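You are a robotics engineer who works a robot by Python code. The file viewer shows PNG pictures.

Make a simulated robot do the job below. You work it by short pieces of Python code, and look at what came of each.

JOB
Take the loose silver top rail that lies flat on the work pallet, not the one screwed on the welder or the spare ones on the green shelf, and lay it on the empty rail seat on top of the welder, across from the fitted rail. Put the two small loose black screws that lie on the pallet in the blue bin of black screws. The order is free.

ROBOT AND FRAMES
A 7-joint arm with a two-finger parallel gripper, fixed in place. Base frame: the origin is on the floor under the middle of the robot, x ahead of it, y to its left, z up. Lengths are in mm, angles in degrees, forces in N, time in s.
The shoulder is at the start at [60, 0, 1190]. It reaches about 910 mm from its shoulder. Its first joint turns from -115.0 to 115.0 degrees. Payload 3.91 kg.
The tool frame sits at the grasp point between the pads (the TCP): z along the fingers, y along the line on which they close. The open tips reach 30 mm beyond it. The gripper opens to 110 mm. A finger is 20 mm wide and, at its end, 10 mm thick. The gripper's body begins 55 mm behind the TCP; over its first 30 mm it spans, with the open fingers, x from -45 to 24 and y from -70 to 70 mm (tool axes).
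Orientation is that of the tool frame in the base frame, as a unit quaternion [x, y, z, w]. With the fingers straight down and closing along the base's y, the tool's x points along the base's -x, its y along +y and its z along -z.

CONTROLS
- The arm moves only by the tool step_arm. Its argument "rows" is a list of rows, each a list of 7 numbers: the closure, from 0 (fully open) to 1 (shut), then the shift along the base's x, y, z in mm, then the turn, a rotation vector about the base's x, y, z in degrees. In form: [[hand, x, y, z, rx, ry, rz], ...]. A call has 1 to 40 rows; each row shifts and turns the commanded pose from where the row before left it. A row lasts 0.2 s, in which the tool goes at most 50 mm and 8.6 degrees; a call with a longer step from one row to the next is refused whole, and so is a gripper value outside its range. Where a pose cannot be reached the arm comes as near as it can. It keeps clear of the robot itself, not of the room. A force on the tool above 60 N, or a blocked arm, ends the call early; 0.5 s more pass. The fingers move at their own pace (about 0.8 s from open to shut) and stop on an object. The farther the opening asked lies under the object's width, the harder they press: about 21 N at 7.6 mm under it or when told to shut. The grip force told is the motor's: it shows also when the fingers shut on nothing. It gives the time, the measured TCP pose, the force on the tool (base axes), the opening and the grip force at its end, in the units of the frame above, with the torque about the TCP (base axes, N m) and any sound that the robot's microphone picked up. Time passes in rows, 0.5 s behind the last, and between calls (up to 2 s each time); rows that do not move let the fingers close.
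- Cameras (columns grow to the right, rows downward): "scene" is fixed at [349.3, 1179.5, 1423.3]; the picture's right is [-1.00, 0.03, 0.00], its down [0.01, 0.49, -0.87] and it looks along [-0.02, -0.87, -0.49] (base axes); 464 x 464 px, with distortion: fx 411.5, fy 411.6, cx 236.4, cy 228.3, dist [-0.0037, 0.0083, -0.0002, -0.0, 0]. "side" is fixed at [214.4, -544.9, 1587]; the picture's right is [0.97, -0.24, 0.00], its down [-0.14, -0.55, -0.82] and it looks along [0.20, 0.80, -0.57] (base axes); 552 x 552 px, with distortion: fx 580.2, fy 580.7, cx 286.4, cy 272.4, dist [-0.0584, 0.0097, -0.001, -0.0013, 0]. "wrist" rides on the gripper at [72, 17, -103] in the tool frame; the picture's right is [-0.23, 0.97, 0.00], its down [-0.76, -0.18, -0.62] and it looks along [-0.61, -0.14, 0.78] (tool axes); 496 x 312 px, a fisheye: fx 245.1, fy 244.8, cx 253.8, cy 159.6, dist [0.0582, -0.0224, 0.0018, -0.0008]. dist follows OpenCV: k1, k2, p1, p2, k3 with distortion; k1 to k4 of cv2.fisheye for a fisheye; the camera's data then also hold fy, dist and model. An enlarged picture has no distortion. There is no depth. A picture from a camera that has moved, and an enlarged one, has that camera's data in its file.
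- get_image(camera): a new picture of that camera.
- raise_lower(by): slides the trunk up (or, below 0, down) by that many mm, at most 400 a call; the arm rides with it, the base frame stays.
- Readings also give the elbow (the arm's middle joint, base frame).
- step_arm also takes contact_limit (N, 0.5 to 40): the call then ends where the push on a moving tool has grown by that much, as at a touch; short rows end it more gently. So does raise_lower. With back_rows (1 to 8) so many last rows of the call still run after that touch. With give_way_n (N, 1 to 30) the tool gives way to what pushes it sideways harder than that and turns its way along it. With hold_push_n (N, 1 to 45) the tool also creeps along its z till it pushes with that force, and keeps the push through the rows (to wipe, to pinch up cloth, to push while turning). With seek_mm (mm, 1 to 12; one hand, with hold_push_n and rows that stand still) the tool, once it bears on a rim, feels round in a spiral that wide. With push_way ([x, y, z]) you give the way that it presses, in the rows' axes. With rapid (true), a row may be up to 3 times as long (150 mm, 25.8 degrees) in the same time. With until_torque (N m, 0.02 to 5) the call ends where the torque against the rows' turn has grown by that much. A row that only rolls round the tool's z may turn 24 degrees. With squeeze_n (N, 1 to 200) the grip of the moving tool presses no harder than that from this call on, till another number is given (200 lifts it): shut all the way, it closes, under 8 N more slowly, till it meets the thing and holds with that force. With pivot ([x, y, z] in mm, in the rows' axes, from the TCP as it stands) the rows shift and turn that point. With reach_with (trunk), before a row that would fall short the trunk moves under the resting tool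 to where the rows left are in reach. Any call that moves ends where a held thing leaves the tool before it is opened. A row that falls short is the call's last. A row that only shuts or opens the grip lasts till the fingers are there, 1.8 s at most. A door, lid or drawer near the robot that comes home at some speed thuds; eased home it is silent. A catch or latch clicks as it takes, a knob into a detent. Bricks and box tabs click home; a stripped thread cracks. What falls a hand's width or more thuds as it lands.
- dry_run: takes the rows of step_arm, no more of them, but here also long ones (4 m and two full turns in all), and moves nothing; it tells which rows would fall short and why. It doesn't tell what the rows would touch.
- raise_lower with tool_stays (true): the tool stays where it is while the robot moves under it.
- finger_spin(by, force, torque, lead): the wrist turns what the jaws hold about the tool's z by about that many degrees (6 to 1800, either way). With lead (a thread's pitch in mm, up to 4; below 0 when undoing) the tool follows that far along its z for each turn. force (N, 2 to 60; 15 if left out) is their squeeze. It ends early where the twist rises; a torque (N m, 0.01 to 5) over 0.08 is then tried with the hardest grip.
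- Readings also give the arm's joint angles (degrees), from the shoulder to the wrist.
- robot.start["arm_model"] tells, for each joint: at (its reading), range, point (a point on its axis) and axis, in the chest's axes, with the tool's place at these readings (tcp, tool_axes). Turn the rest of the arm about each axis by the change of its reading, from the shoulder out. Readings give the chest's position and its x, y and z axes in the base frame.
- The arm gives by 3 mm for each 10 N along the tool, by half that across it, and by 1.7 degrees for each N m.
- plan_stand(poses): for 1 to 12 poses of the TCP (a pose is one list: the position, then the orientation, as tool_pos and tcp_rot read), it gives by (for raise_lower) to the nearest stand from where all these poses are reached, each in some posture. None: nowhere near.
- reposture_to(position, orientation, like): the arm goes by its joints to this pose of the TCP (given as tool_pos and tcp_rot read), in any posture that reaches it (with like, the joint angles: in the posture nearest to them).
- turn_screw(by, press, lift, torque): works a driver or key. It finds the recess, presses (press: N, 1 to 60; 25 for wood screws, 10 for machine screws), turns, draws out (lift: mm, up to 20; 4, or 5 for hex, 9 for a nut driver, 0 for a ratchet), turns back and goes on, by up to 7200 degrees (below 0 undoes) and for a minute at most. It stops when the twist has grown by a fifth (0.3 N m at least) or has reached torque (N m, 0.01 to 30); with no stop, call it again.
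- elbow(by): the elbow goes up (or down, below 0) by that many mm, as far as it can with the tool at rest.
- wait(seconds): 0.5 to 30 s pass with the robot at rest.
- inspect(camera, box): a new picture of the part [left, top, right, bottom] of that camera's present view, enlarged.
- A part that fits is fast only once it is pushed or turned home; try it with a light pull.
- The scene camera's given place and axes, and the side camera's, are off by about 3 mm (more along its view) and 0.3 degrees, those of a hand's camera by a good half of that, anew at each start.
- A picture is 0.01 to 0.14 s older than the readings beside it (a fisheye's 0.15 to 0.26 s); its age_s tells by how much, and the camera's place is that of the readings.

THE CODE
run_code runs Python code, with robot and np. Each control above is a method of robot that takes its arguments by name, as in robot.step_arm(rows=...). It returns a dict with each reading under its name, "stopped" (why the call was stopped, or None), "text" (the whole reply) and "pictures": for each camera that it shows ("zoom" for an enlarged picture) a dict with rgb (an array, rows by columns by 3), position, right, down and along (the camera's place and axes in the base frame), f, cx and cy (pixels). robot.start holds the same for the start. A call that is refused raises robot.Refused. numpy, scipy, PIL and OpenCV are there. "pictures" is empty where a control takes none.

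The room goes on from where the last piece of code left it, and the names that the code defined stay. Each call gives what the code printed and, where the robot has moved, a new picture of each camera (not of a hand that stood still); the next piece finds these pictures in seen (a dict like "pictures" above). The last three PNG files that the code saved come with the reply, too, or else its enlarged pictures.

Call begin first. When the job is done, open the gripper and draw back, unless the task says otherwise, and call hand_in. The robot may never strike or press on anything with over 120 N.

Request:
begin()

```text
The code runs in /workdir/runs/start0.
time_s: 0.0
tool_pos: [442.8, 158.5, 1247.9]
tcp_rot: [-0.001, 1.0, 0.0, 0.0]
ft_force: [0.4, -0.5, 0.6]
wrist_torque: [-0.02, 0.02, 0.01]
opening: 110.1
gripper_force: 0.2
joint angles: [-9.3, 12.8, 15.7, 104.6, -3.9, 63.1, 26.4]
elbow: [178.3, 30.9, 1561.7]
trunk travel left (down, up): [-775.0, 215.0]
chest position: [2.3, 0.1, 1191.1]
chest axes: [[1.0, -0.0002, -0.0002], [0.0002, 1.0, -0.0001], [0.0002, 0.0001, 1.0]]
at 0 s; pictures: scene, wrist, side
```

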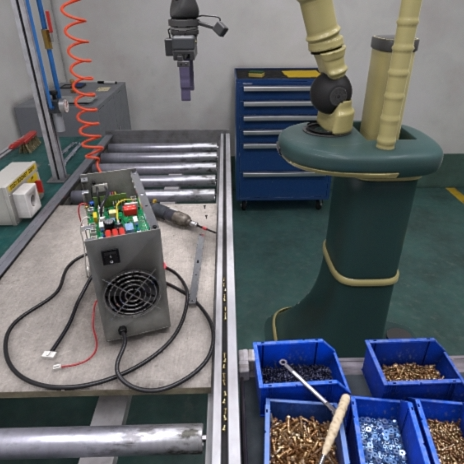

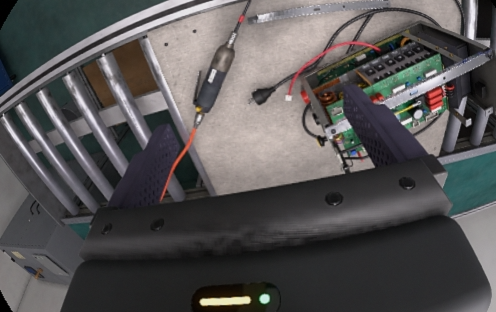

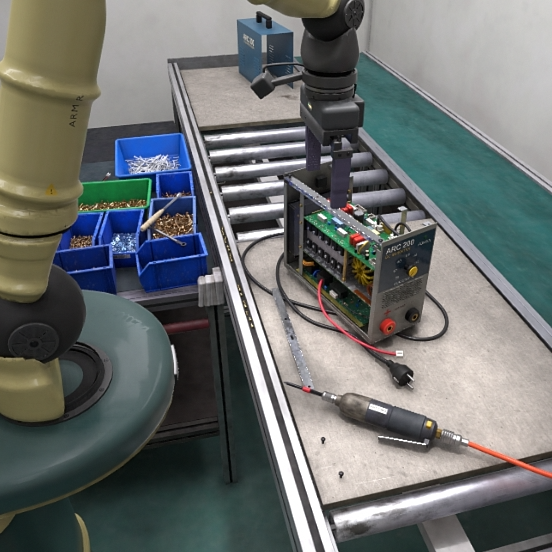

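```python
print(robot.start.keys())
for k,v in robot.start.items():
    if k not in('pictures',): print(k,v)
for c,p in robot.start['pictures'].items():
    print(c,{k:v for k,v in p.items() if k!='rgb'})
from PIL import Image
def save(p,name):
    Image.fromarray(p['rgb']).save(name)
r=robot.inspect(camera='side',box=[260,150,460,350]); save(r['pictures']['zoom'],'a.png'); print(r['text']); print({k:v for k,v in r['pictures']['zoom'].items() if k!='rgb'})
r=robot.inspect(camera='side',box=[250,280,460,490]); save(r['pictures']['zoom'],'b.png')
r=robot.inspect(camera='scene',box=[60,160,240,340]); save(r['pictures']['zoom'],'c.png')
```

```text
dict_keys(['stopped', 'text', 'time_s', 'tool_pos', 'tcp_rot', 'ft_force', 'wrist_torque', 'opening', 'gripper_force', 'joint angles', 'elbow', 'trunk travel left (down, up)', 'chest position', 'chest axes', 'pictures', 'arm_model'])
stopped None
text time_s: 0.0
tool_pos: [442.8, 158.5, 1247.9]
tcp_rot: [-0.001, 1.0, 0.0, 0.0]
ft_force: [0.4, -0.5, 0.6]
wrist_torque: [-0.02, 0.02, 0.01]
opening: 110.1
gripper_force: 0.2
joint angles: [-9.3, 12.8, 15.7, 104.6, -3.9, 63.1, 26.4]
elbow: [178.3, 30.9, 1561.7]
trunk travel left (down, up): [-775.0, 215.0]
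chest position: [2.3, 0.1, 1191.1]
chest axes: [[1.0, -0.0002, -0.0002], [0.0002, 1.0, -0.0001], [0.0002, 0.0001, 1.0]]
time_s 0.0
tool_pos [442.8, 158.5, 1247.9]
tcp_rot [-0.001, 1.0, 0.0, 0.0]
ft_force [0.4, -0.5, 0.6]
wrist_torque [-0.02, 0.02, 0.01]
opening 110.1
gripper_force 0.2
joint angles [-9.3, 12.8, 15.7, 104.6, -3.9, 63.1, 26.4]
elbow [178.3, 30.9, 1561.7]
trunk travel left (down, up) [-775.0, 215.0]
chest position [2.3, 0.1, 1191.1]
chest axes [[1.0, -0.0002, -0.0002], [0.0002, 1.0, -0.0001], [0.0002, 0.0001, 1.0]]
arm_model {'at': [-9.33, 12.8, 15.69, 104.58, -3.86, 63.13, 26.39], 'range': [[-112.0, 112.0], [-18.0, 155.0], [-147.0, 147.0], [2.0, 147.0], [-164.0, 164.0], [-115.0, 115.0], [-172.0, 172.0]], 'point': [[59.8, -0.1, -99.8], [59.8, -0.1, 0.2], [85.3, 4.1, 113.9], [177.8, 29.6, 371.1], [273.7, 74.4, 359.5], [443.0, 158.4, 263.8], [443.0, 158.4, 193.8]], 'axis': [[0.0002, 0.0001, -1.0], [-0.1622, 0.9868, 0.0], [0.2185, 0.0359, 0.9752], [-0.4164, 0.9072, 0.0599], [0.7991, 0.3966, -0.4518], [-0.4446, 0.8957, -0.0001], [0.0002, 0.0, -1.0]], 'slides': [False, False, False, False, False, False, False], 'tcp': [443.0, 158.4, 58.8], 'tool_axes': [[-1.0, -0.0001, -0.0002], [-0.0001, 1.0, 0.0], [0.0002, 0.0, -1.0]]}
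scene {'position': array([ 349.3, 1179.5, 1423.3]), 'right': array([-0.9996,  0.027 ,  0.    ]), 'down': array([ 0.0133,  0.4932, -0.8698]), 'along': array([-0.0234, -0.8695, -0.4934]), 'f': 411.5, 'cx': 236.4, 'cy': 228.3, 'fy': 411.6, 'dist': array([-0.0037,  0.0083, -0.0002, -0.    ,  0.    ]), 'model': 'radial', 'age_s': 0.097}
wrist {'position': array([ 371. ,  175.7, 1351.7]), 'right': array([ 0.2274,  0.9738, -0.0015]), 'down': array([ 0.7618, -0.177 ,  0.6232]), 'along': array([ 0.6066, -0.1429, -0.782 ]), 'f': 245.1, 'cx': 253.8, 'cy': 159.6, 'fy': 244.8, 'dist': array([ 0.0582, -0.0224,  0.0018, -0.0008]), 'model': 'fisheye', 'age_s': 0.21}
side {'position': array([ 214.4, -544.9, 1587. ]), 'right': array([ 0.971, -0.239,  0.   ]), 'down': array([-0.1365, -0.5545, -0.8209]), 'along': array([ 0.1962,  0.7971, -0.5711]), 'f': 580.2, 'cx': 286.4, 'cy': 272.4, 'fy': 580.7, 'dist': array([-0.0584,  0.0097, -0.001 , -0.0013,  0.    ]), 'model': 'radial', 'age_s': 0.109}
2.74 times; it has an f, cx and cy of its own
{'position': array([ 214.4, -544.9, 1587. ]), 'right': array([ 0.971, -0.239,  0.   ]), 'down': array([-0.1365, -0.5545, -0.8209]), 'along': array([ 0.1962,  0.7971, -0.5711]), 'f': 1588.4, 'cx': 72.4, 'cy': 337.6, 'age_s': 0.109}
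at 0 s; pictures: a.png, b.png, c.png
```

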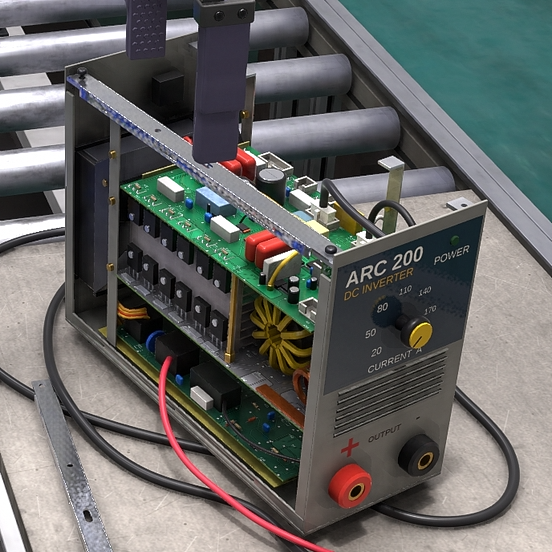

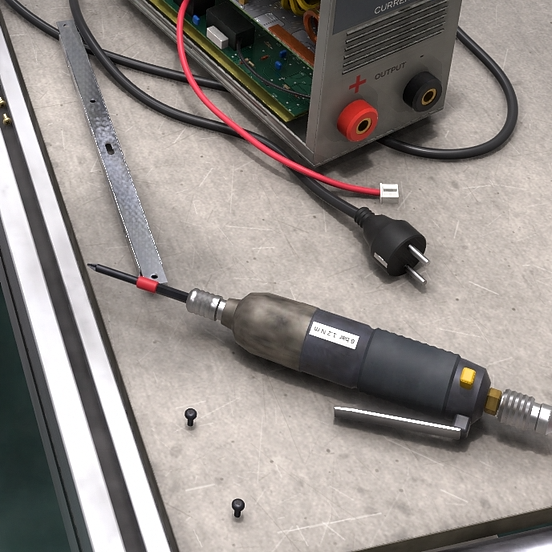

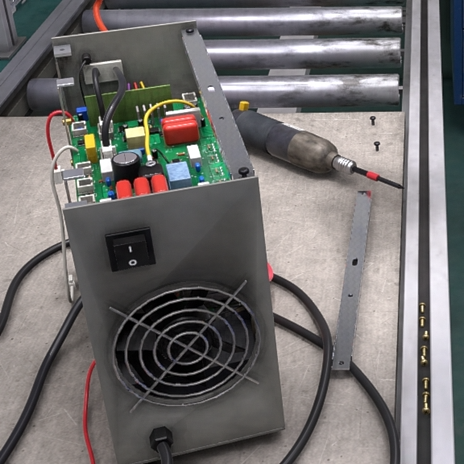

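```python
import cv2
from scipy.spatial.transform import Rotation as Rot
np.set_printoptions(precision=2,suppress=True,linewidth=150)
def ray(p,u,v):
    f=p['f']; fy=p.get('fy',f)
    K=np.array([[f,0,p['cx']],[0,fy,p['cy']],[0,0,1.]])
    pt=np.array([[[u,v]]],float)
    if 'dist' in p and p.get('model')=='fisheye':
        x,y=cv2.fisheye.undistortPoints(pt,K,np.array(p['dist'],float))[0,0]
    elif 'dist' in p:
        x,y=cv2.undistortPoints(pt,K,np.array(p['dist'],float))[0,0]
    else:
        x=(u-p['cx'])/f; y=(v-p['cy'])/fy
    d=np.array(p['right'])*x+np.array(p['down'])*y+np.array(p['along'])
    return np.array(p['position'],float),d/np.linalg.norm(d)
def proj(p,P):
    P=np.atleast_2d(np.array(P,float))-np.array(p['position'])
    C=np.stack([P@p['right'],P@p['down'],P@p['along']],1)
    f=p['f']; fy=p.get('fy',f)
    K=np.array([[f,0,p['cx']],[0,fy,p['cy']],[0,0,1.]])
    if 'dist' in p and p.get('model')=='fisheye':
        o=cv2.fisheye.projectPoints(C[None],np.zeros(3),np.zeros(3),K,np.array(p['dist'],float))[0][0]
    elif 'dist' in p:
        o=cv2.projectPoints(C,np.zeros(3),np.zeros(3),K,np.array(p['dist'],float))[0][:,0]
    else:
        o=np.stack([f*C[:,0]/C[:,2]+p['cx'],fy*C[:,1]/C[:,2]+p['cy']],1)
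    return o
def onz(p,u,v,z):
    o,d=ray(p,u,v); return o+d*(z-o[2])/d[2]
def tri(*obs):
    A=np.zeros((3,3));b=np.zeros(3);R=[]
    for p,u,v in obs:
        o,d=ray(p,u,v); M=np.eye(3)-np.outer(d,d);A+=M;b+=M@o;R.append((o,M))
    X=np.linalg.solve(A,b)
    return X,[round(float(np.linalg.norm(M@(X-o))),2) for o,M in R]
Z={}
def zoom(name,cam,box,sc=1):
    r=robot.inspect(camera=cam,box=[int(b) for b in box]); p=r['pictures']['zoom']; Z[name]=p
    im=Image.fromarray(p['rgb'])
    if sc!=1: im=im.resize((int(im.width*sc),int(im.height*sc)),Image.LANCZOS)
    im.save(name+'.png'); return p
zoom('s1','side',[260,270,360,400]); zoom('s2','side',[300,410,380,490]); zoom('c1','scene',[170,195,240,320])
```

```text
at 0 s; pictures: s1.png, s2.png, c1.png
```

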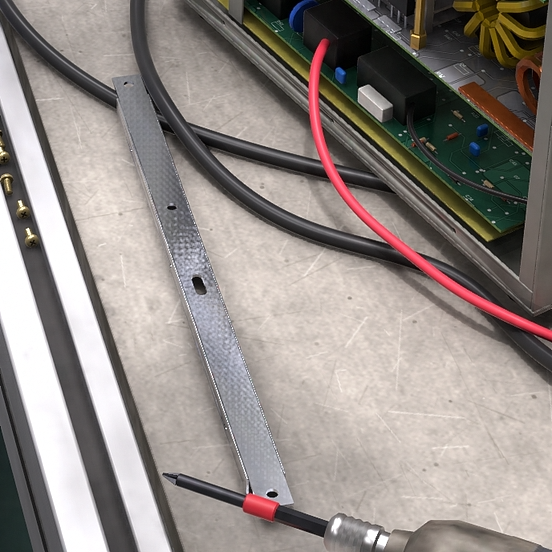

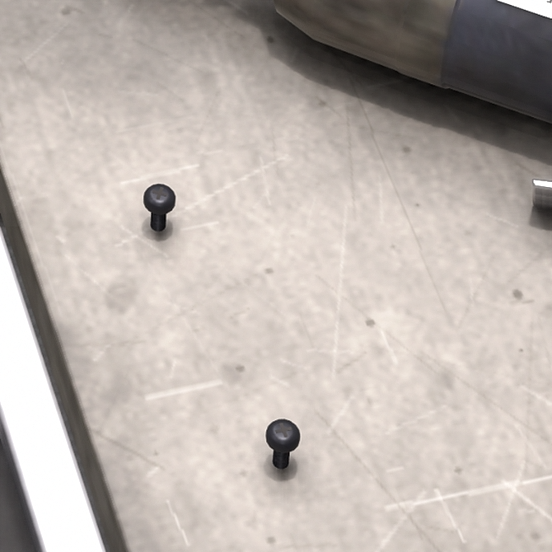

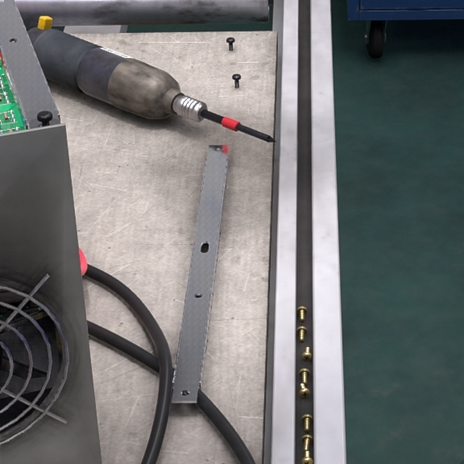

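```python
s1,s2,c1=Z['s1'],Z['s2'],Z['c1']
print('screwA head',tri((s2,159,196),(c1,237,77)))
print('screwA tip',tri((s2,158,230),(c1,237,88)))
print('screwB head',tri((s2,283,433),(c1,231,41)))
print('screwB tip',tri((s2,281,467),(c1,231,51)))
print('rail far hole',tri((s1,128,83),(c1,185,393)))
print('rail mid hole',tri((s1,171,207),(c1,198,295)))
print('rail slot',tri((s1,199,285),(c1,205,247)))
print('rail near hole',tri((s1,272,493),(c1,218,149)))
print('driver tip',tri((s1,163,476),(c1,274,140)))
zoom('s3','side',[275,160,365,250]); zoom('s4','side',[355,190,445,280]); zoom('c2','scene',[72,165,164,257])
```

```text
screwA head (array([416.42,  41.64, 825.11]), [4.13, 4.13])
screwA tip (array([416.56,  40.56, 813.96]), [3.83, 3.83])
screwB head (array([424.48, -28.37, 824.22]), [4.34, 4.34])
screwB tip (array([424.56, -29.66, 813.61]), [3.96, 3.96])
rail far hole (array([431.88, 455.43, 827.85]), [3.43, 3.43])
rail mid hole (array([430.01, 353.52, 826.5 ]), [3.36, 3.36])
rail slot (array([428.97, 295.72, 825.63]), [3.75, 3.75])
rail near hole (array([426.39, 160.34, 824.92]), [3.77, 3.77])
driver tip (array([381.95, 169.54, 837.25]), [2.94, 2.94])
at 0 s; pictures: s3.png, s4.png, c2.png
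```

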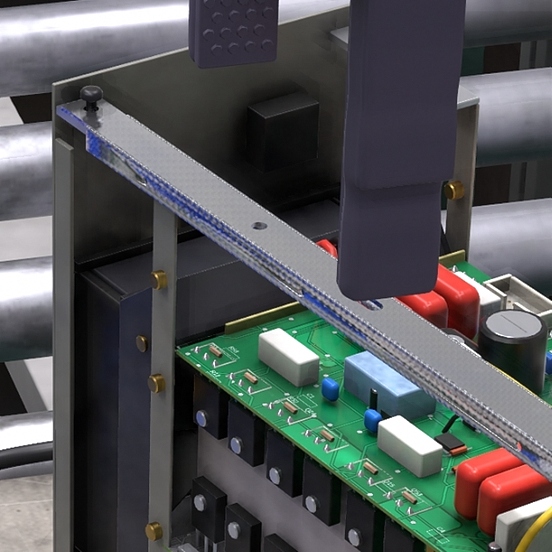

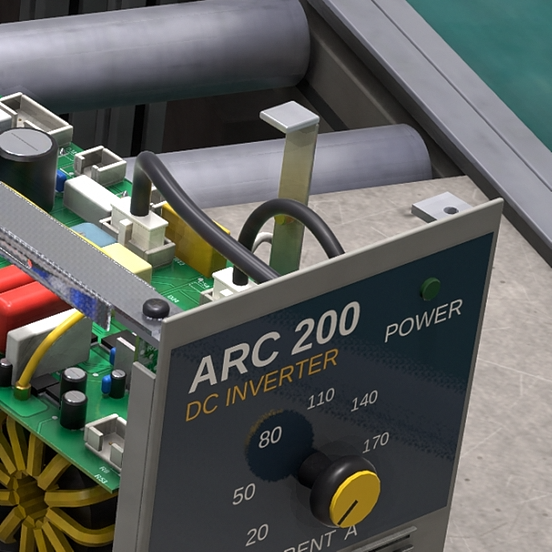

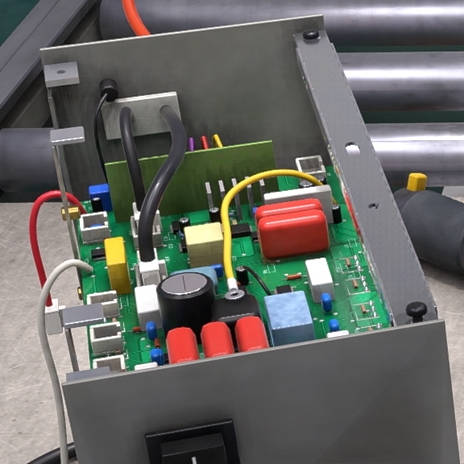

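```python
s3,s4,c2=Z['s3'],Z['s4'],Z['c2']
print('fit back screw',tri((s3,91,94),(c2,416,308)))
print('fit front screw',tri((s4,155,307),(c2,311,34)))
print('fit hole',tri((s3,259,226),(c2,374,206)))
print('seat front hole',tri((s4,451,210),(c2,62,71)))
print('seat mid tab',tri((s4,289,115),(c2,68,135)))
print('front panel corner L',tri((s4,163,320),(c2,324,16)))
print('front panel corner R',tri((s4,502,199),(c2,41,49)))
print('back panel corner L',tri((s3,52,84),(c2,443,321)))
zoom('c3','scene',[235,325,365,455]); zoom('c4','scene',[334,325,464,455]); zoom('s5','side',[50,130,220,300])
```

```text
fit back screw (array([ 482.8 ,  528.33, 1062.11]), [3.57, 3.57])
fit front screw (array([ 574.16,  248.35, 1056.87]), [4.27, 4.27])
fit hole (array([ 514.26,  432.49, 1055.88]), [3.88, 3.88])
seat front hole (array([ 682.2 ,  282.2 , 1054.04]), [4.62, 4.62])
seat mid tab (array([ 659.74,  351.24, 1052.83]), [4.61, 4.61])
front panel corner L (array([ 570.43,  234.83, 1060.91]), [4.73, 4.73])
front panel corner R (array([ 693.18,  272.99, 1061.36]), [4.65, 4.65])
back panel corner L (array([ 471.71,  538.76, 1062.42]), [3.49, 3.49])
at 0 s; pictures: c3.png, c4.png, s5.png
```

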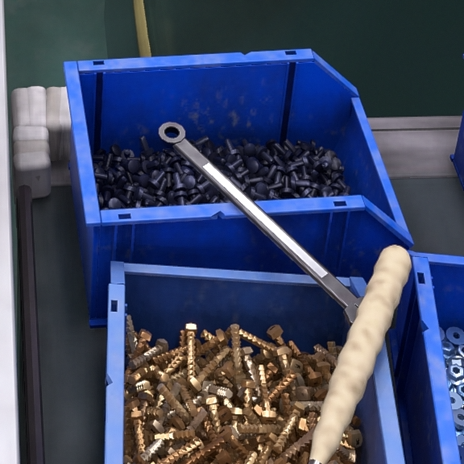

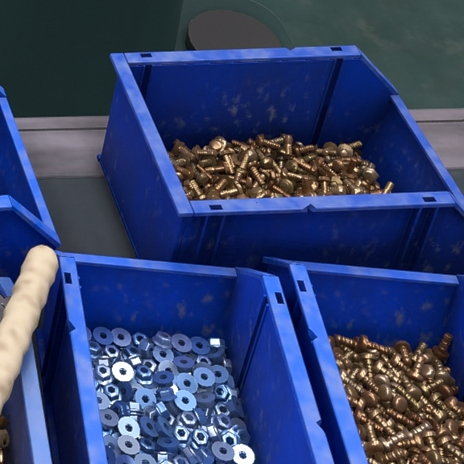

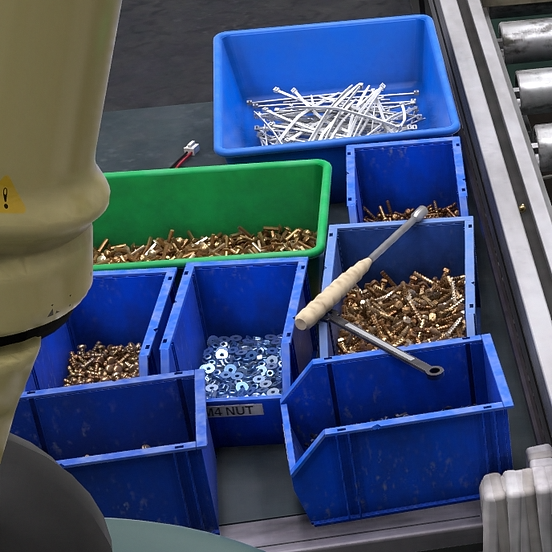

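```python
c3,s5=Z['c3'],Z['s5']
print('bin corner x+ y-',tri((c3,65,63),(s5,512,403)))
print('bin corner x+ y+',tri((c3,87,224),(s5,490,335)))
print('bin top x- y-',tri((c3,311,50),(s5,326,431)))
print('bin top x- y+',tri((c3,362,197),(s5,313,361)))
print('bin low x- y-',tri((c3,356,91),(s5,292,474)))
print('wrench ring',tri((c3,172,132),(s5,433,370)))
state=dict(robot.start)
def R_of(s): return Rot.from_quat(s['tcp_rot'])
def down(yaw=0):
    # fingers straight down, yaw about base z from closing along y
    return Rot.from_euler('z',yaw,degrees=True)*Rot.from_quat([0,1,0,0])
cur={'hand':0.0}
def upd(r):
    for k in ('tool_pos','tcp_rot','opening','gripper_force','ft_force','wrist_torque','joint angles','elbow'):
        if k in r: state[k]=r[k]
    return r
def show(r):
    print('pos',r['tool_pos'],'rot',r['tcp_rot'],'F',r['ft_force'],'T',r['wrist_torque'],'open',r['opening'],'gf',r['gripper_force'],'stopped',r['stopped'],'j',r['joint angles'],'elb',r['elbow'])
def mkrows(P,R=None,hand=None,step=30,astep=6):
    hand=cur['hand'] if hand is None else hand
    d=np.array(P,float)-np.array(state['tool_pos'])
    rv=np.zeros(3) if R is None else (R*R_of(state).inv()).as_rotvec(degrees=True)
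    n=max(1,int(np.ceil(np.linalg.norm(d)/step)),int(np.ceil(np.linalg.norm(rv)/astep)))
    return [[hand,*(d/n),*(rv/n)] for _ in range(n)]
def goto(P,R=None,hand=None,step=30,astep=6,quiet=False,**kw):
    rows=mkrows(P,R,hand,step,astep)
    if hand is not None: cur['hand']=hand
    rows=[[float(x) for x in r] for r in rows]
    for i in range(0,len(rows),40):
        r=upd(robot.step_arm(rows=rows[i:i+40],**kw))
        if r['stopped']: break
    if not quiet: show(r)
    return r
def dry(P,R=None):
    rows=[[float(x) for x in r] for r in mkrows(P,R,None,45,8)]
    print(robot.dry_run(rows=rows)['text'])
dry([443,300,1150],down(0))
dry([430,300,830],down(90))
dry([430,300,830],down(-90))
dry([640,420,1060],down(-72))
dry([640,420,1060],down(108))
```

```text
bin corner x+ y- (array([304.58, 605.56, 846.46]), [2.76, 2.76])
bin corner x+ y+ (array([300.67, 708.28, 845.14]), [2.9, 2.9])
bin top x- y- (array([171.03, 600.64, 847.01]), [2.4, 2.4])
bin top x- y+ (array([166.63, 698.62, 847.61]), [2.11, 2.11])
bin low x- y- (array([142.6 , 599.87, 814.77]), [2.4, 2.4])
wrench ring (array([253.38, 658.52, 850.66]), [2.03, 2.03])
every row is in reach
every row is in reach
every row is in reach
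would fall short: row 10 (row 10: the arm is stretched; short by 20.0 mm and 4.0 degrees; no clear posture reaches the last pose from here; it does with the tool turned by [27.0, -14.0, 0.0] degrees about the base axes; with reach_with the robot looks for a place from which the rows are in reach)
would fall short: row 14 (row 14: the arm is stretched; short by 19.0 mm and 6.0 degrees; no clear posture reaches the last pose from here; it does with the tool turned by [9.0, -29.0, 0.0] degrees about the base axes; with reach_with the robot looks for a place from which the rows are in reach)
at 0 s; pictures: scene, wrist, side
```

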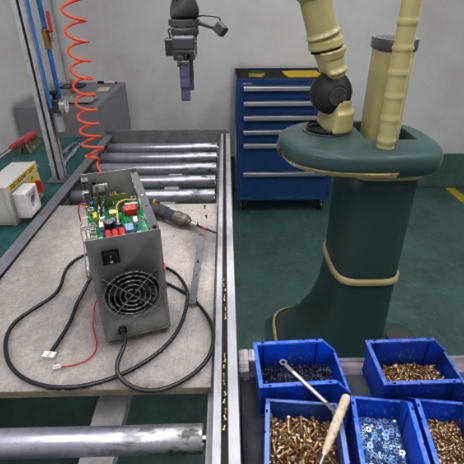

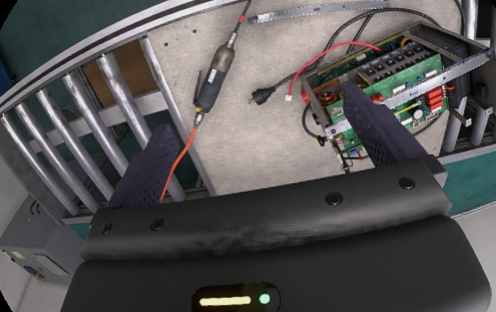

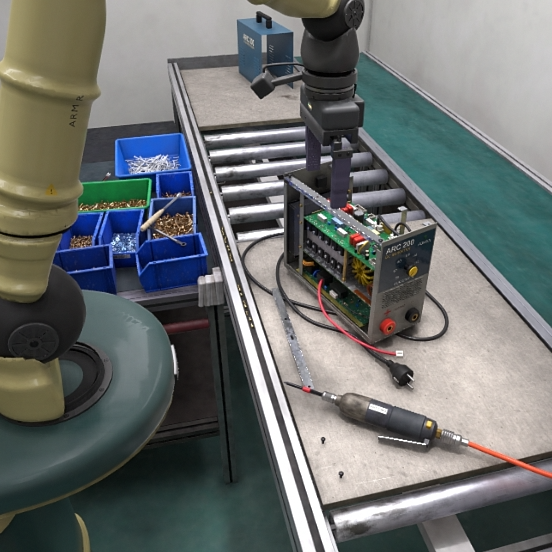

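```python
goto([400,200,1200],down(0))
r=goto([400,300,980],down(0))
V={}
def wview(name,P,half=60,sc=1):
    r=robot.get_image(camera='wrist'); p=r['pictures']['wrist']
    u,v=proj(p,P)[0]
    w,h=half,half*312/496
    u=np.clip(u,w,496-w); v=np.clip(v,h,312-h)
    return zoom(name,'wrist',[u-w,v-h,u+w,v+h],sc)
wview('w1a',[427,185,825],50,2); wview('w1b',[429,310,825],50,2); wview('w1c',[431,430,825],50,2)
```

```text
pos [399.6, 198.5, 1201.7] rot [-0.001, 1.0, -0.001, 0.001] F [0.1, -0.2, -0.2] T [0.0, -0.02, -0.02] open 110.1 gf 0.1 stopped None j [-15.2, 13.0, 17.8, 114.0, -5.0, 53.7, 35.4] elb [174.3, 43.7, 1557.1]
pos [399.6, 298.0, 978.9] rot [-0.001, 1.0, -0.001, 0.0] F [0.7, 0.5, -0.4] T [0.01, 0.02, -0.01] open 110.1 gf 0.0 stopped None j [-34.1, 42.6, 9.6, 113.2, -15.2, 25.5, 55.1] elb [299.5, 171.1, 1448.6]
at 3 s; pictures: scene, wrist, side, w1a.png, w1b.png, w1c.png
```

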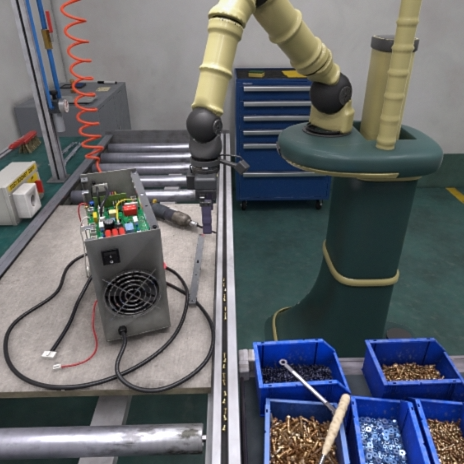

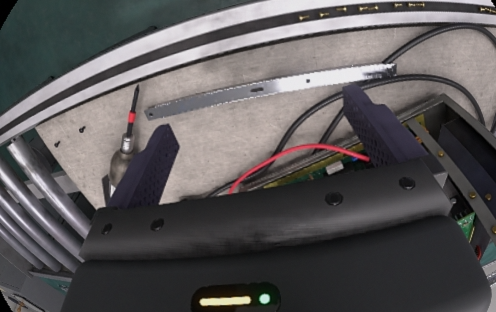

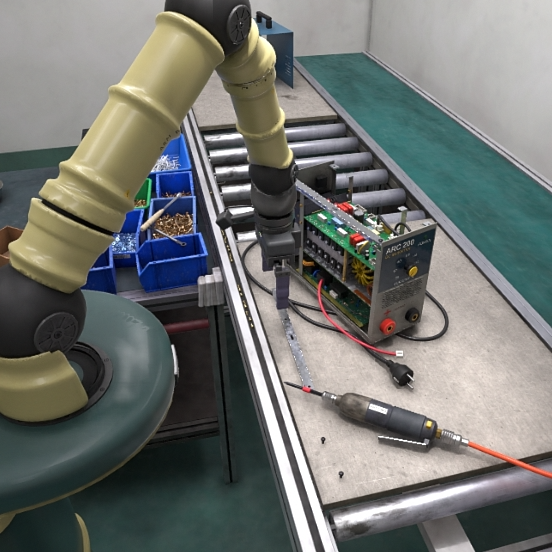

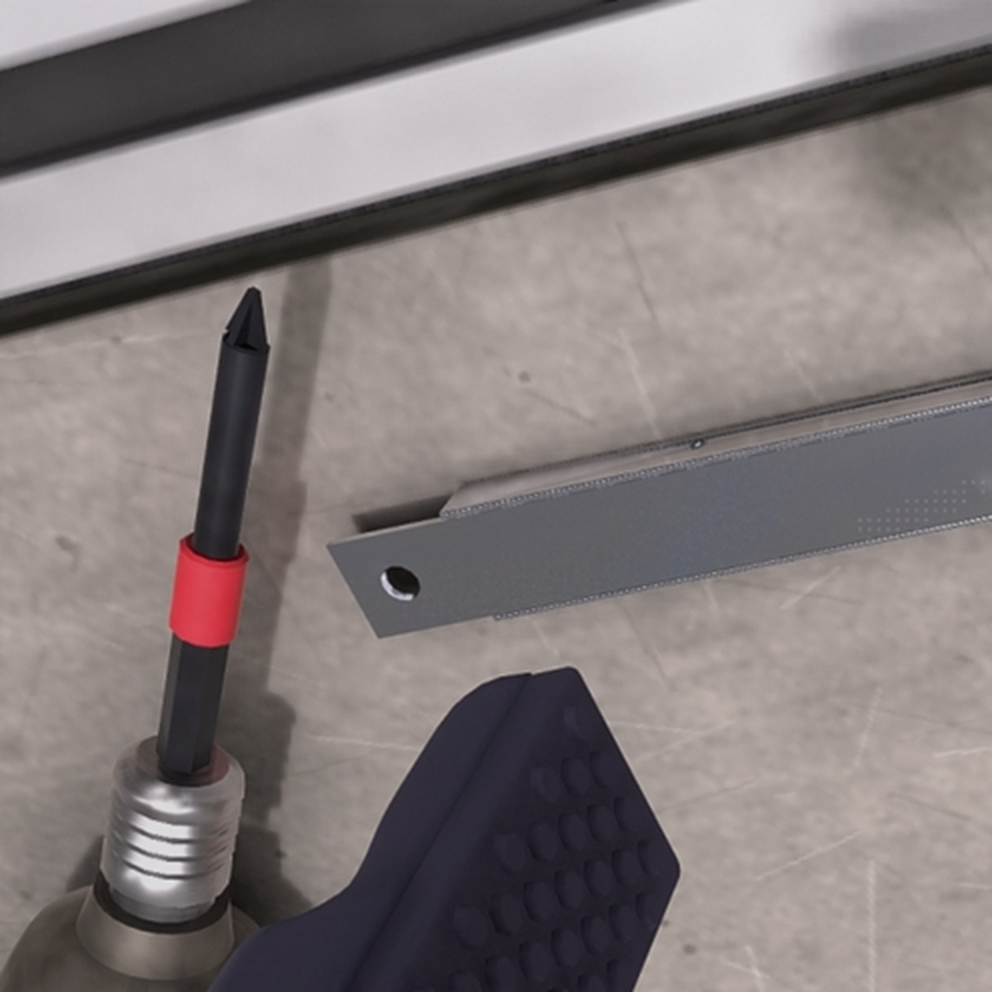

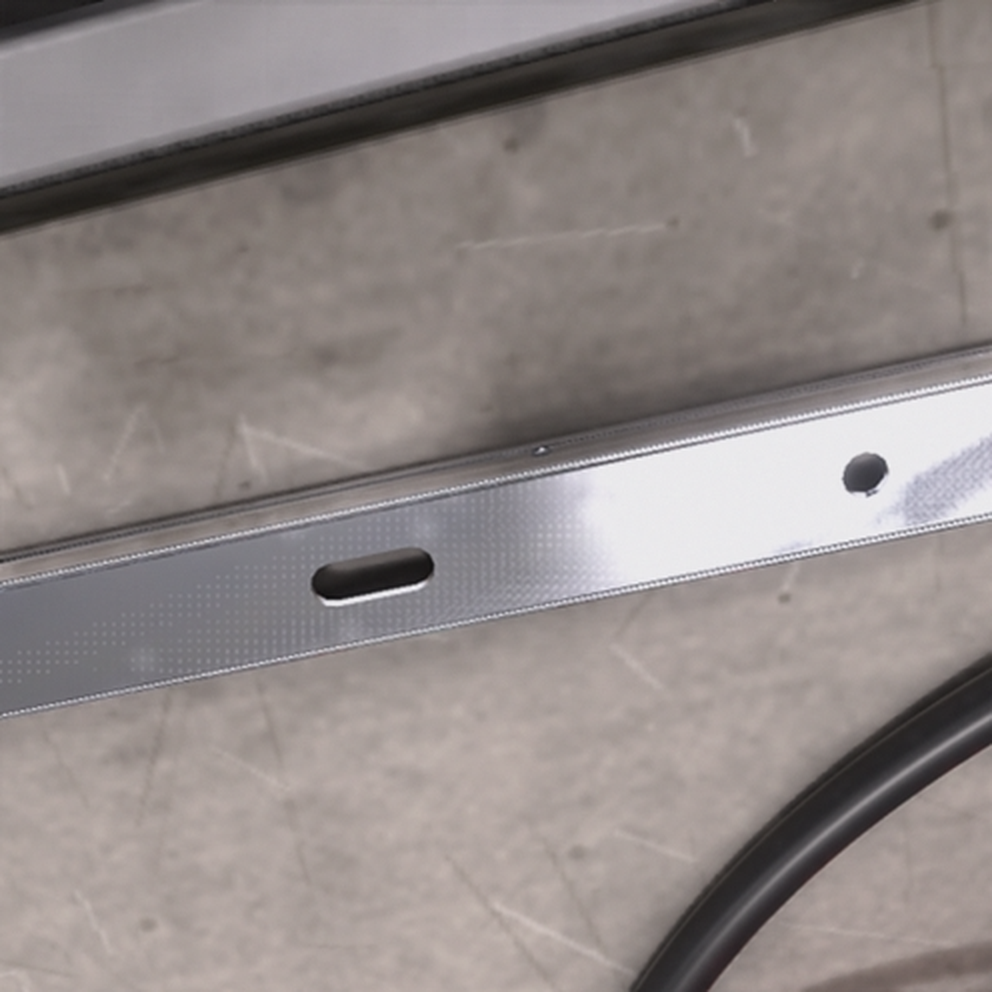

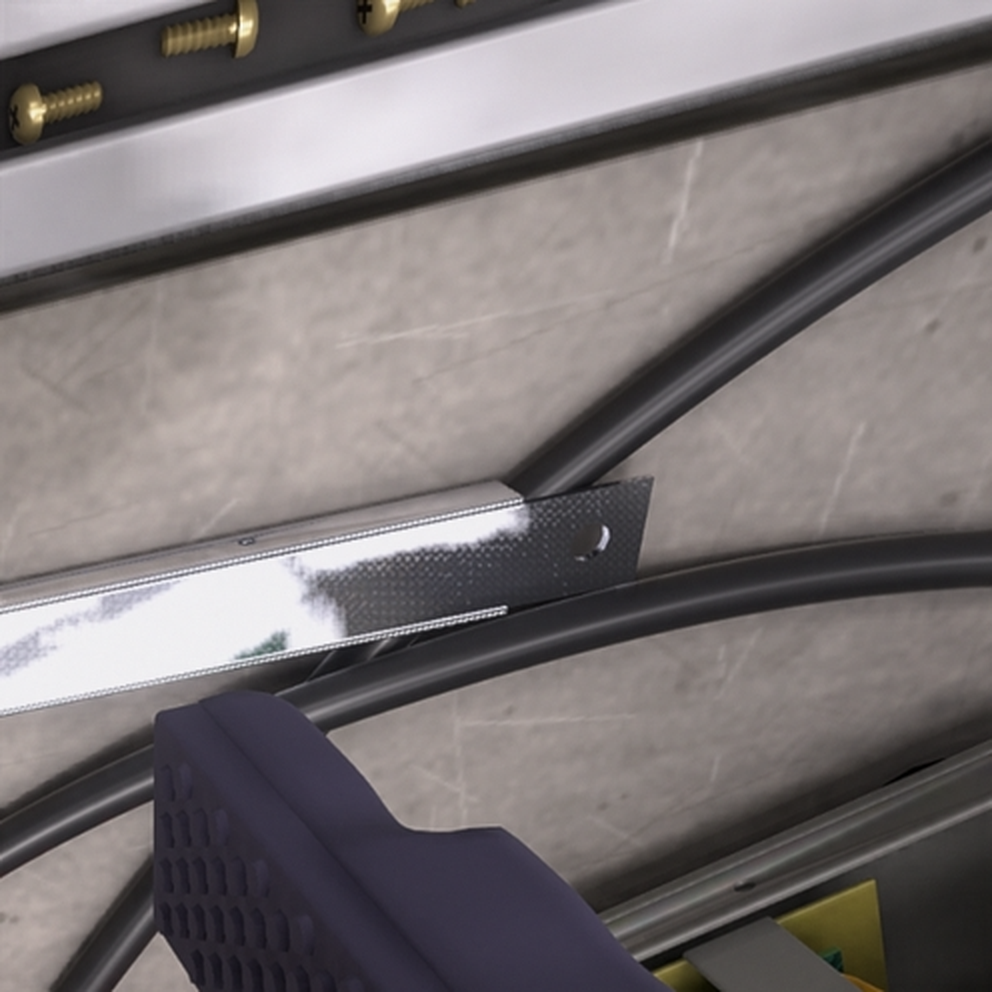

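```python
for n in ('w1a','w1b','w1c'): print({k:v for k,v in Z[n].items() if k!='rgb'})
def wview(name,P,half=42,sc=2):
    r=robot.get_image(camera='wrist'); p=r['pictures']['wrist']
    u,v=proj(p,P)[0]
    u=np.clip(u,half,496-half); v=np.clip(v,half,312-half)
    return zoom(name,'wrist',[u-half,v-half,u+half,v+half],sc)
wview('w1s',[420,6,820],42,2)
r=goto([410,130,960],down(0))
wview('w2s',[420,6,820],45,2); wview('w2a',[427,170,825],42,2); wview('w2b',[429,325,825],42,2)
```

```text
{'position': array([ 328.3,  315.4, 1082.2]), 'right': array([ 0.23,  0.97, -0.  ]), 'down': array([ 0.76, -0.18,  0.62]), 'along': array([ 0.61, -0.14, -0.78]), 'f': 1019.3, 'cx': 654.5, 'cy': 489.8, 'age_s': 0.196}
{'position': array([ 328.3,  315.4, 1082.2]), 'right': array([ 0.23,  0.97, -0.  ]), 'down': array([ 0.76, -0.18,  0.62]), 'along': array([ 0.61, -0.14, -0.78]), 'f': 1133.5, 'cx': 170.5, 'cy': 616.2, 'age_s': 0.196}
{'position': array([ 328.3,  315.4, 1082.2]), 'right': array([ 0.23,  0.97, -0.  ]), 'down': array([ 0.76, -0.18,  0.62]), 'along': array([ 0.61, -0.14, -0.78]), 'f': 843.3, 'cx': -247.8, 'cy': 624.3, 'age_s': 0.196}
pos [410.2, 133.4, 960.7] rot [0.003, 1.0, 0.001, -0.001] F [-0.4, 0.7, 0.6] T [-0.01, -0.01, 0.03] open 110.1 gf 0.1 stopped None j [-15.4, 40.0, 6.8, 129.1, -20.8, 11.8, 41.4] elb [326.0, 77.4, 1462.7]
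at 5 s; pictures: scene, wrist, side, w2s.png, w2a.png, w2b.png
```

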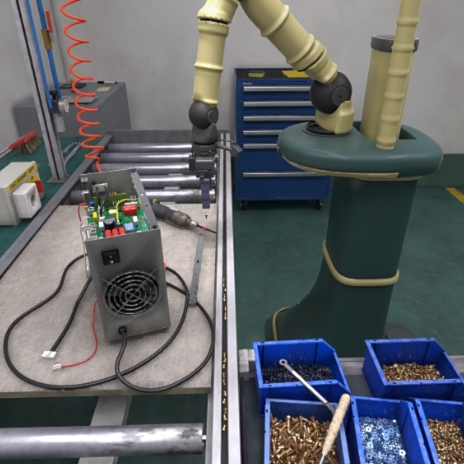

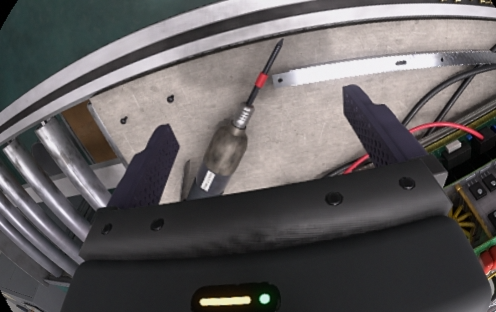

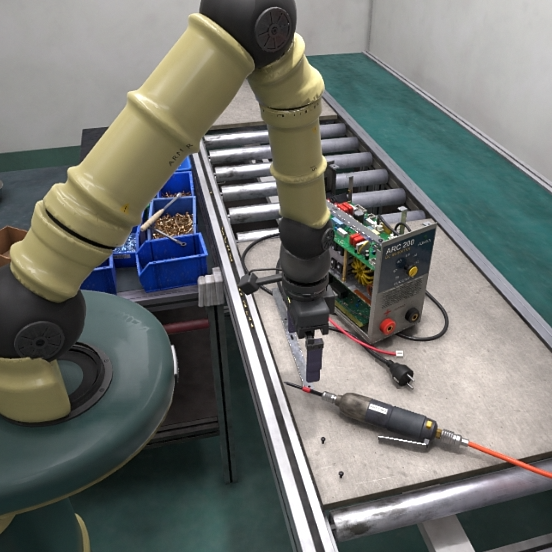

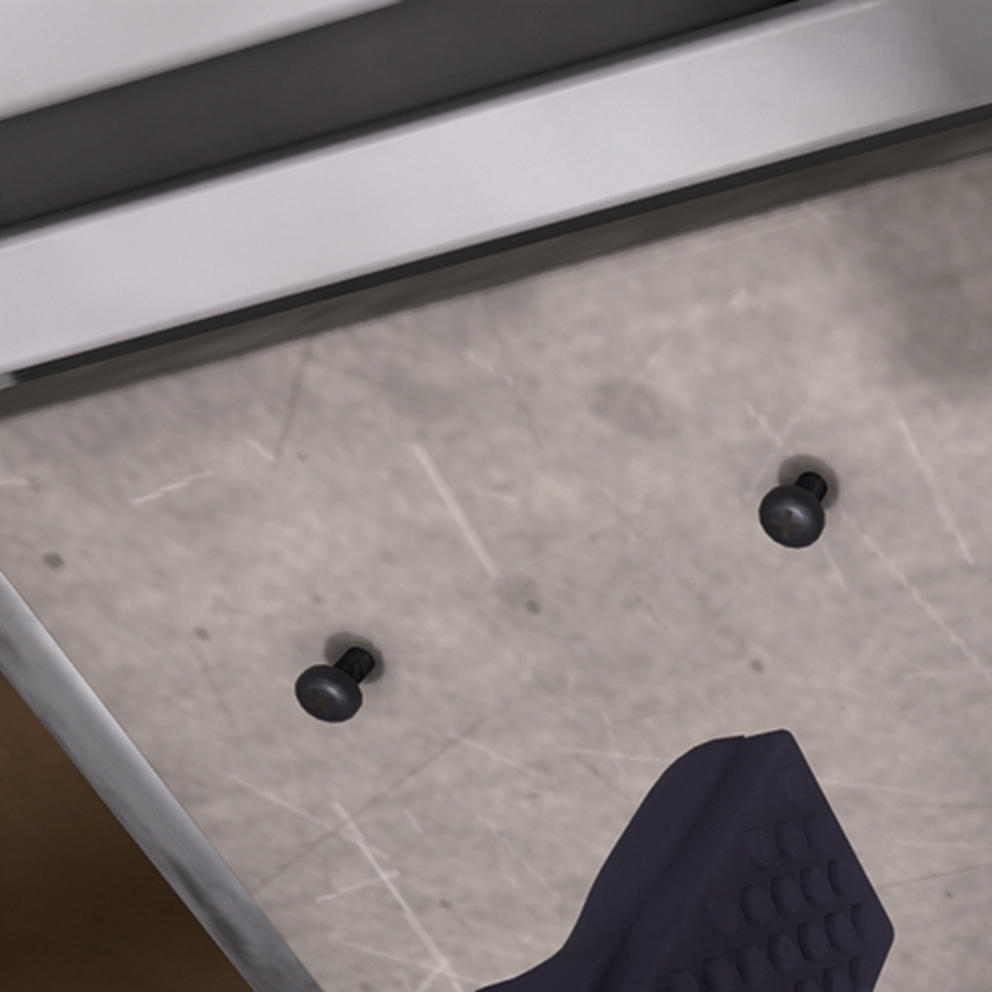

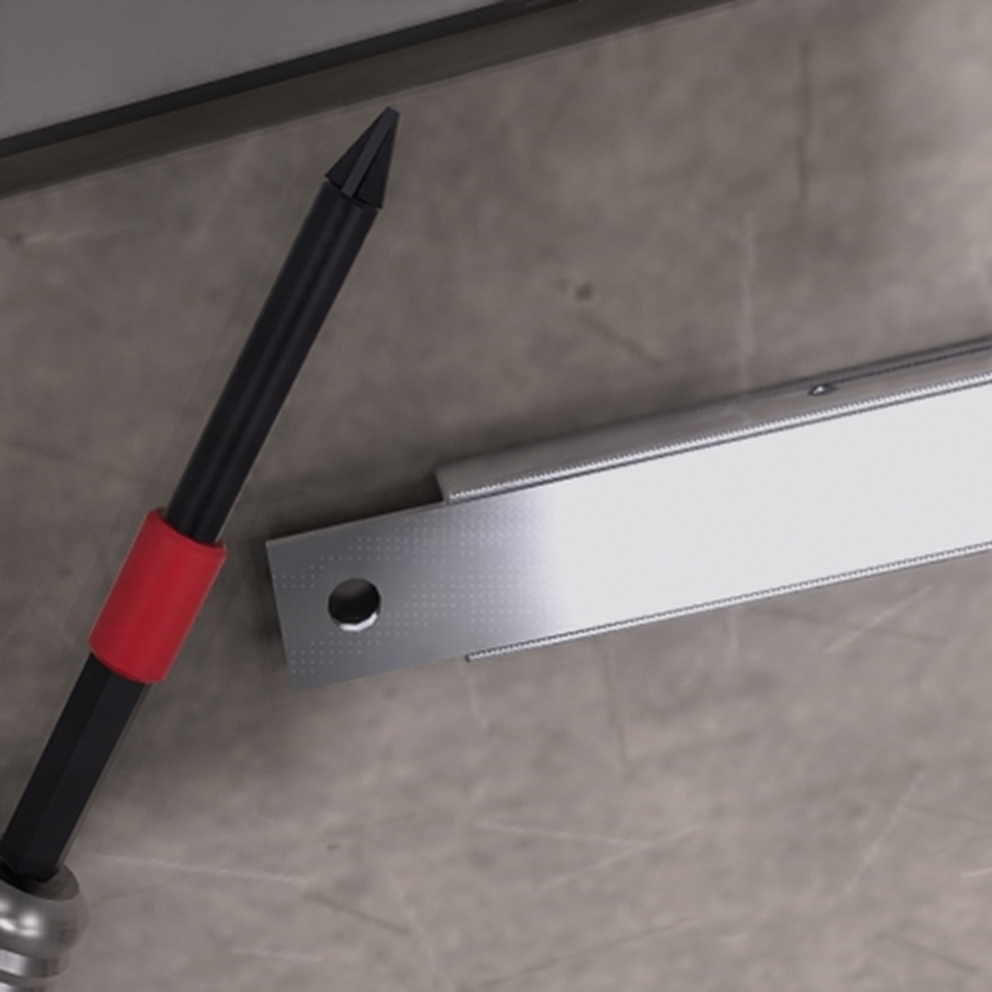

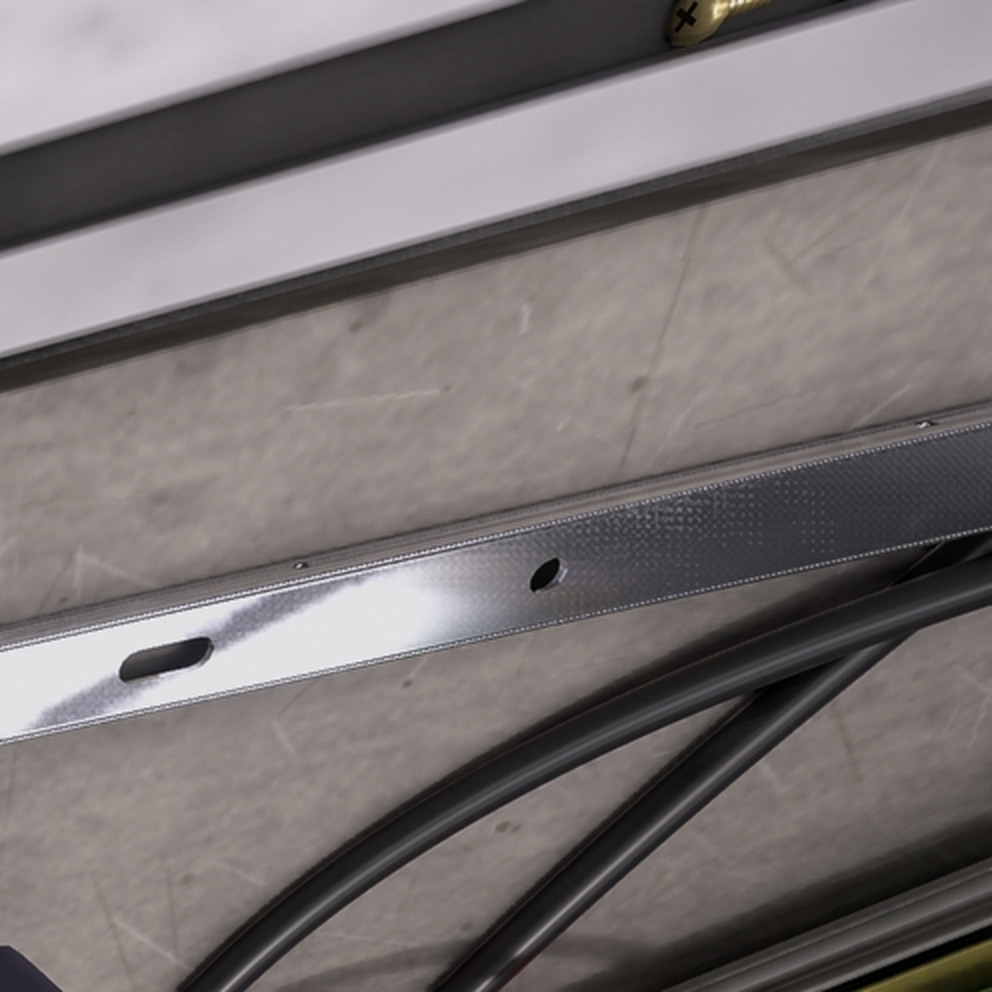

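```python
show(upd(robot.wait(seconds=1)))
O=[]  # (picture name, feature, u, v) in unscaled zoom px
def add(n,f,u,v,sc=2): O.append((n,f,(u+0.5)/sc-0.5,(v+0.5)/sc-0.5))
add('w1a','rn',400,582); add('w1b','rs',373,575); add('w1b','rm',866,472); add('w1c','rf',591,542)
add('w2a','rn',354,604); add('w2b','rs',166,659); add('w2b','rm',549,574)
add('w2s','sA',792,515); add('w2s','sB',329,692)
add('w1a','tip',254,288); add('w2a','tip',394,109)
def trif(f,names=None):
    return tri(*[(Z[n],u,v) for n,ff,u,v in O if ff==f and (names is None or n in names)])
for f in ('rn','rs','rm','tip'): print(f,trif(f))
r=goto([425,130,950],down(-90)); show(upd(robot.wait(seconds=1)))
wview('w3s',[420,6,820],42,2); wview('w3a',[427,170,825],42,2)
Image.fromarray(Z['w1s']['rgb']).resize((992,992),Image.LANCZOS).save('w1s.png')
```

```text
pos [410.5, 133.8, 960.9] rot [0.003, 1.0, 0.001, -0.001] F [-0.3, 0.3, -0.7] T [-0.02, -0.05, 0.02] open 110.1 gf 0.1 stopped None j [-15.5, 40.0, 6.7, 129.1, -20.8, 11.9, 41.5] elb [328.9, 81.1, 1466.7]
rn (array([431.82, 158.22, 820.31]), [0.13, 0.13])
rs (array([433.24, 294.53, 822.23]), [0.23, 0.23])
rm (array([433.8 , 352.66, 822.97]), [0.2, 0.2])
tip (array([386.12, 168.23, 832.95]), [0.25, 0.25])
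pos [424.4, 128.3, 948.3] rot [0.709, 0.705, 0.001, 0.002] F [-0.7, -0.2, -0.8] T [-0.02, -0.01, -0.04] open 110.1 gf 0.2 stopped None j [-23.8, 42.4, -5.5, 126.6, 18.4, 11.6, 92.0] elb [325.5, 112.7, 1456.5]
pos [424.3, 128.0, 948.3] rot [0.708, 0.706, 0.002, 0.0] F [-0.4, 0.3, -0.3] T [0.03, -0.01, 0.02] open 110.1 gf 0.0 stopped None j [-23.8, 42.4, -5.5, 126.6, 18.4, 11.5, 91.9] elb [325.5, 112.7, 1456.5]
at 10 s; pictures: scene, wrist, side, w3s.png, w3a.png, w1s.png
```

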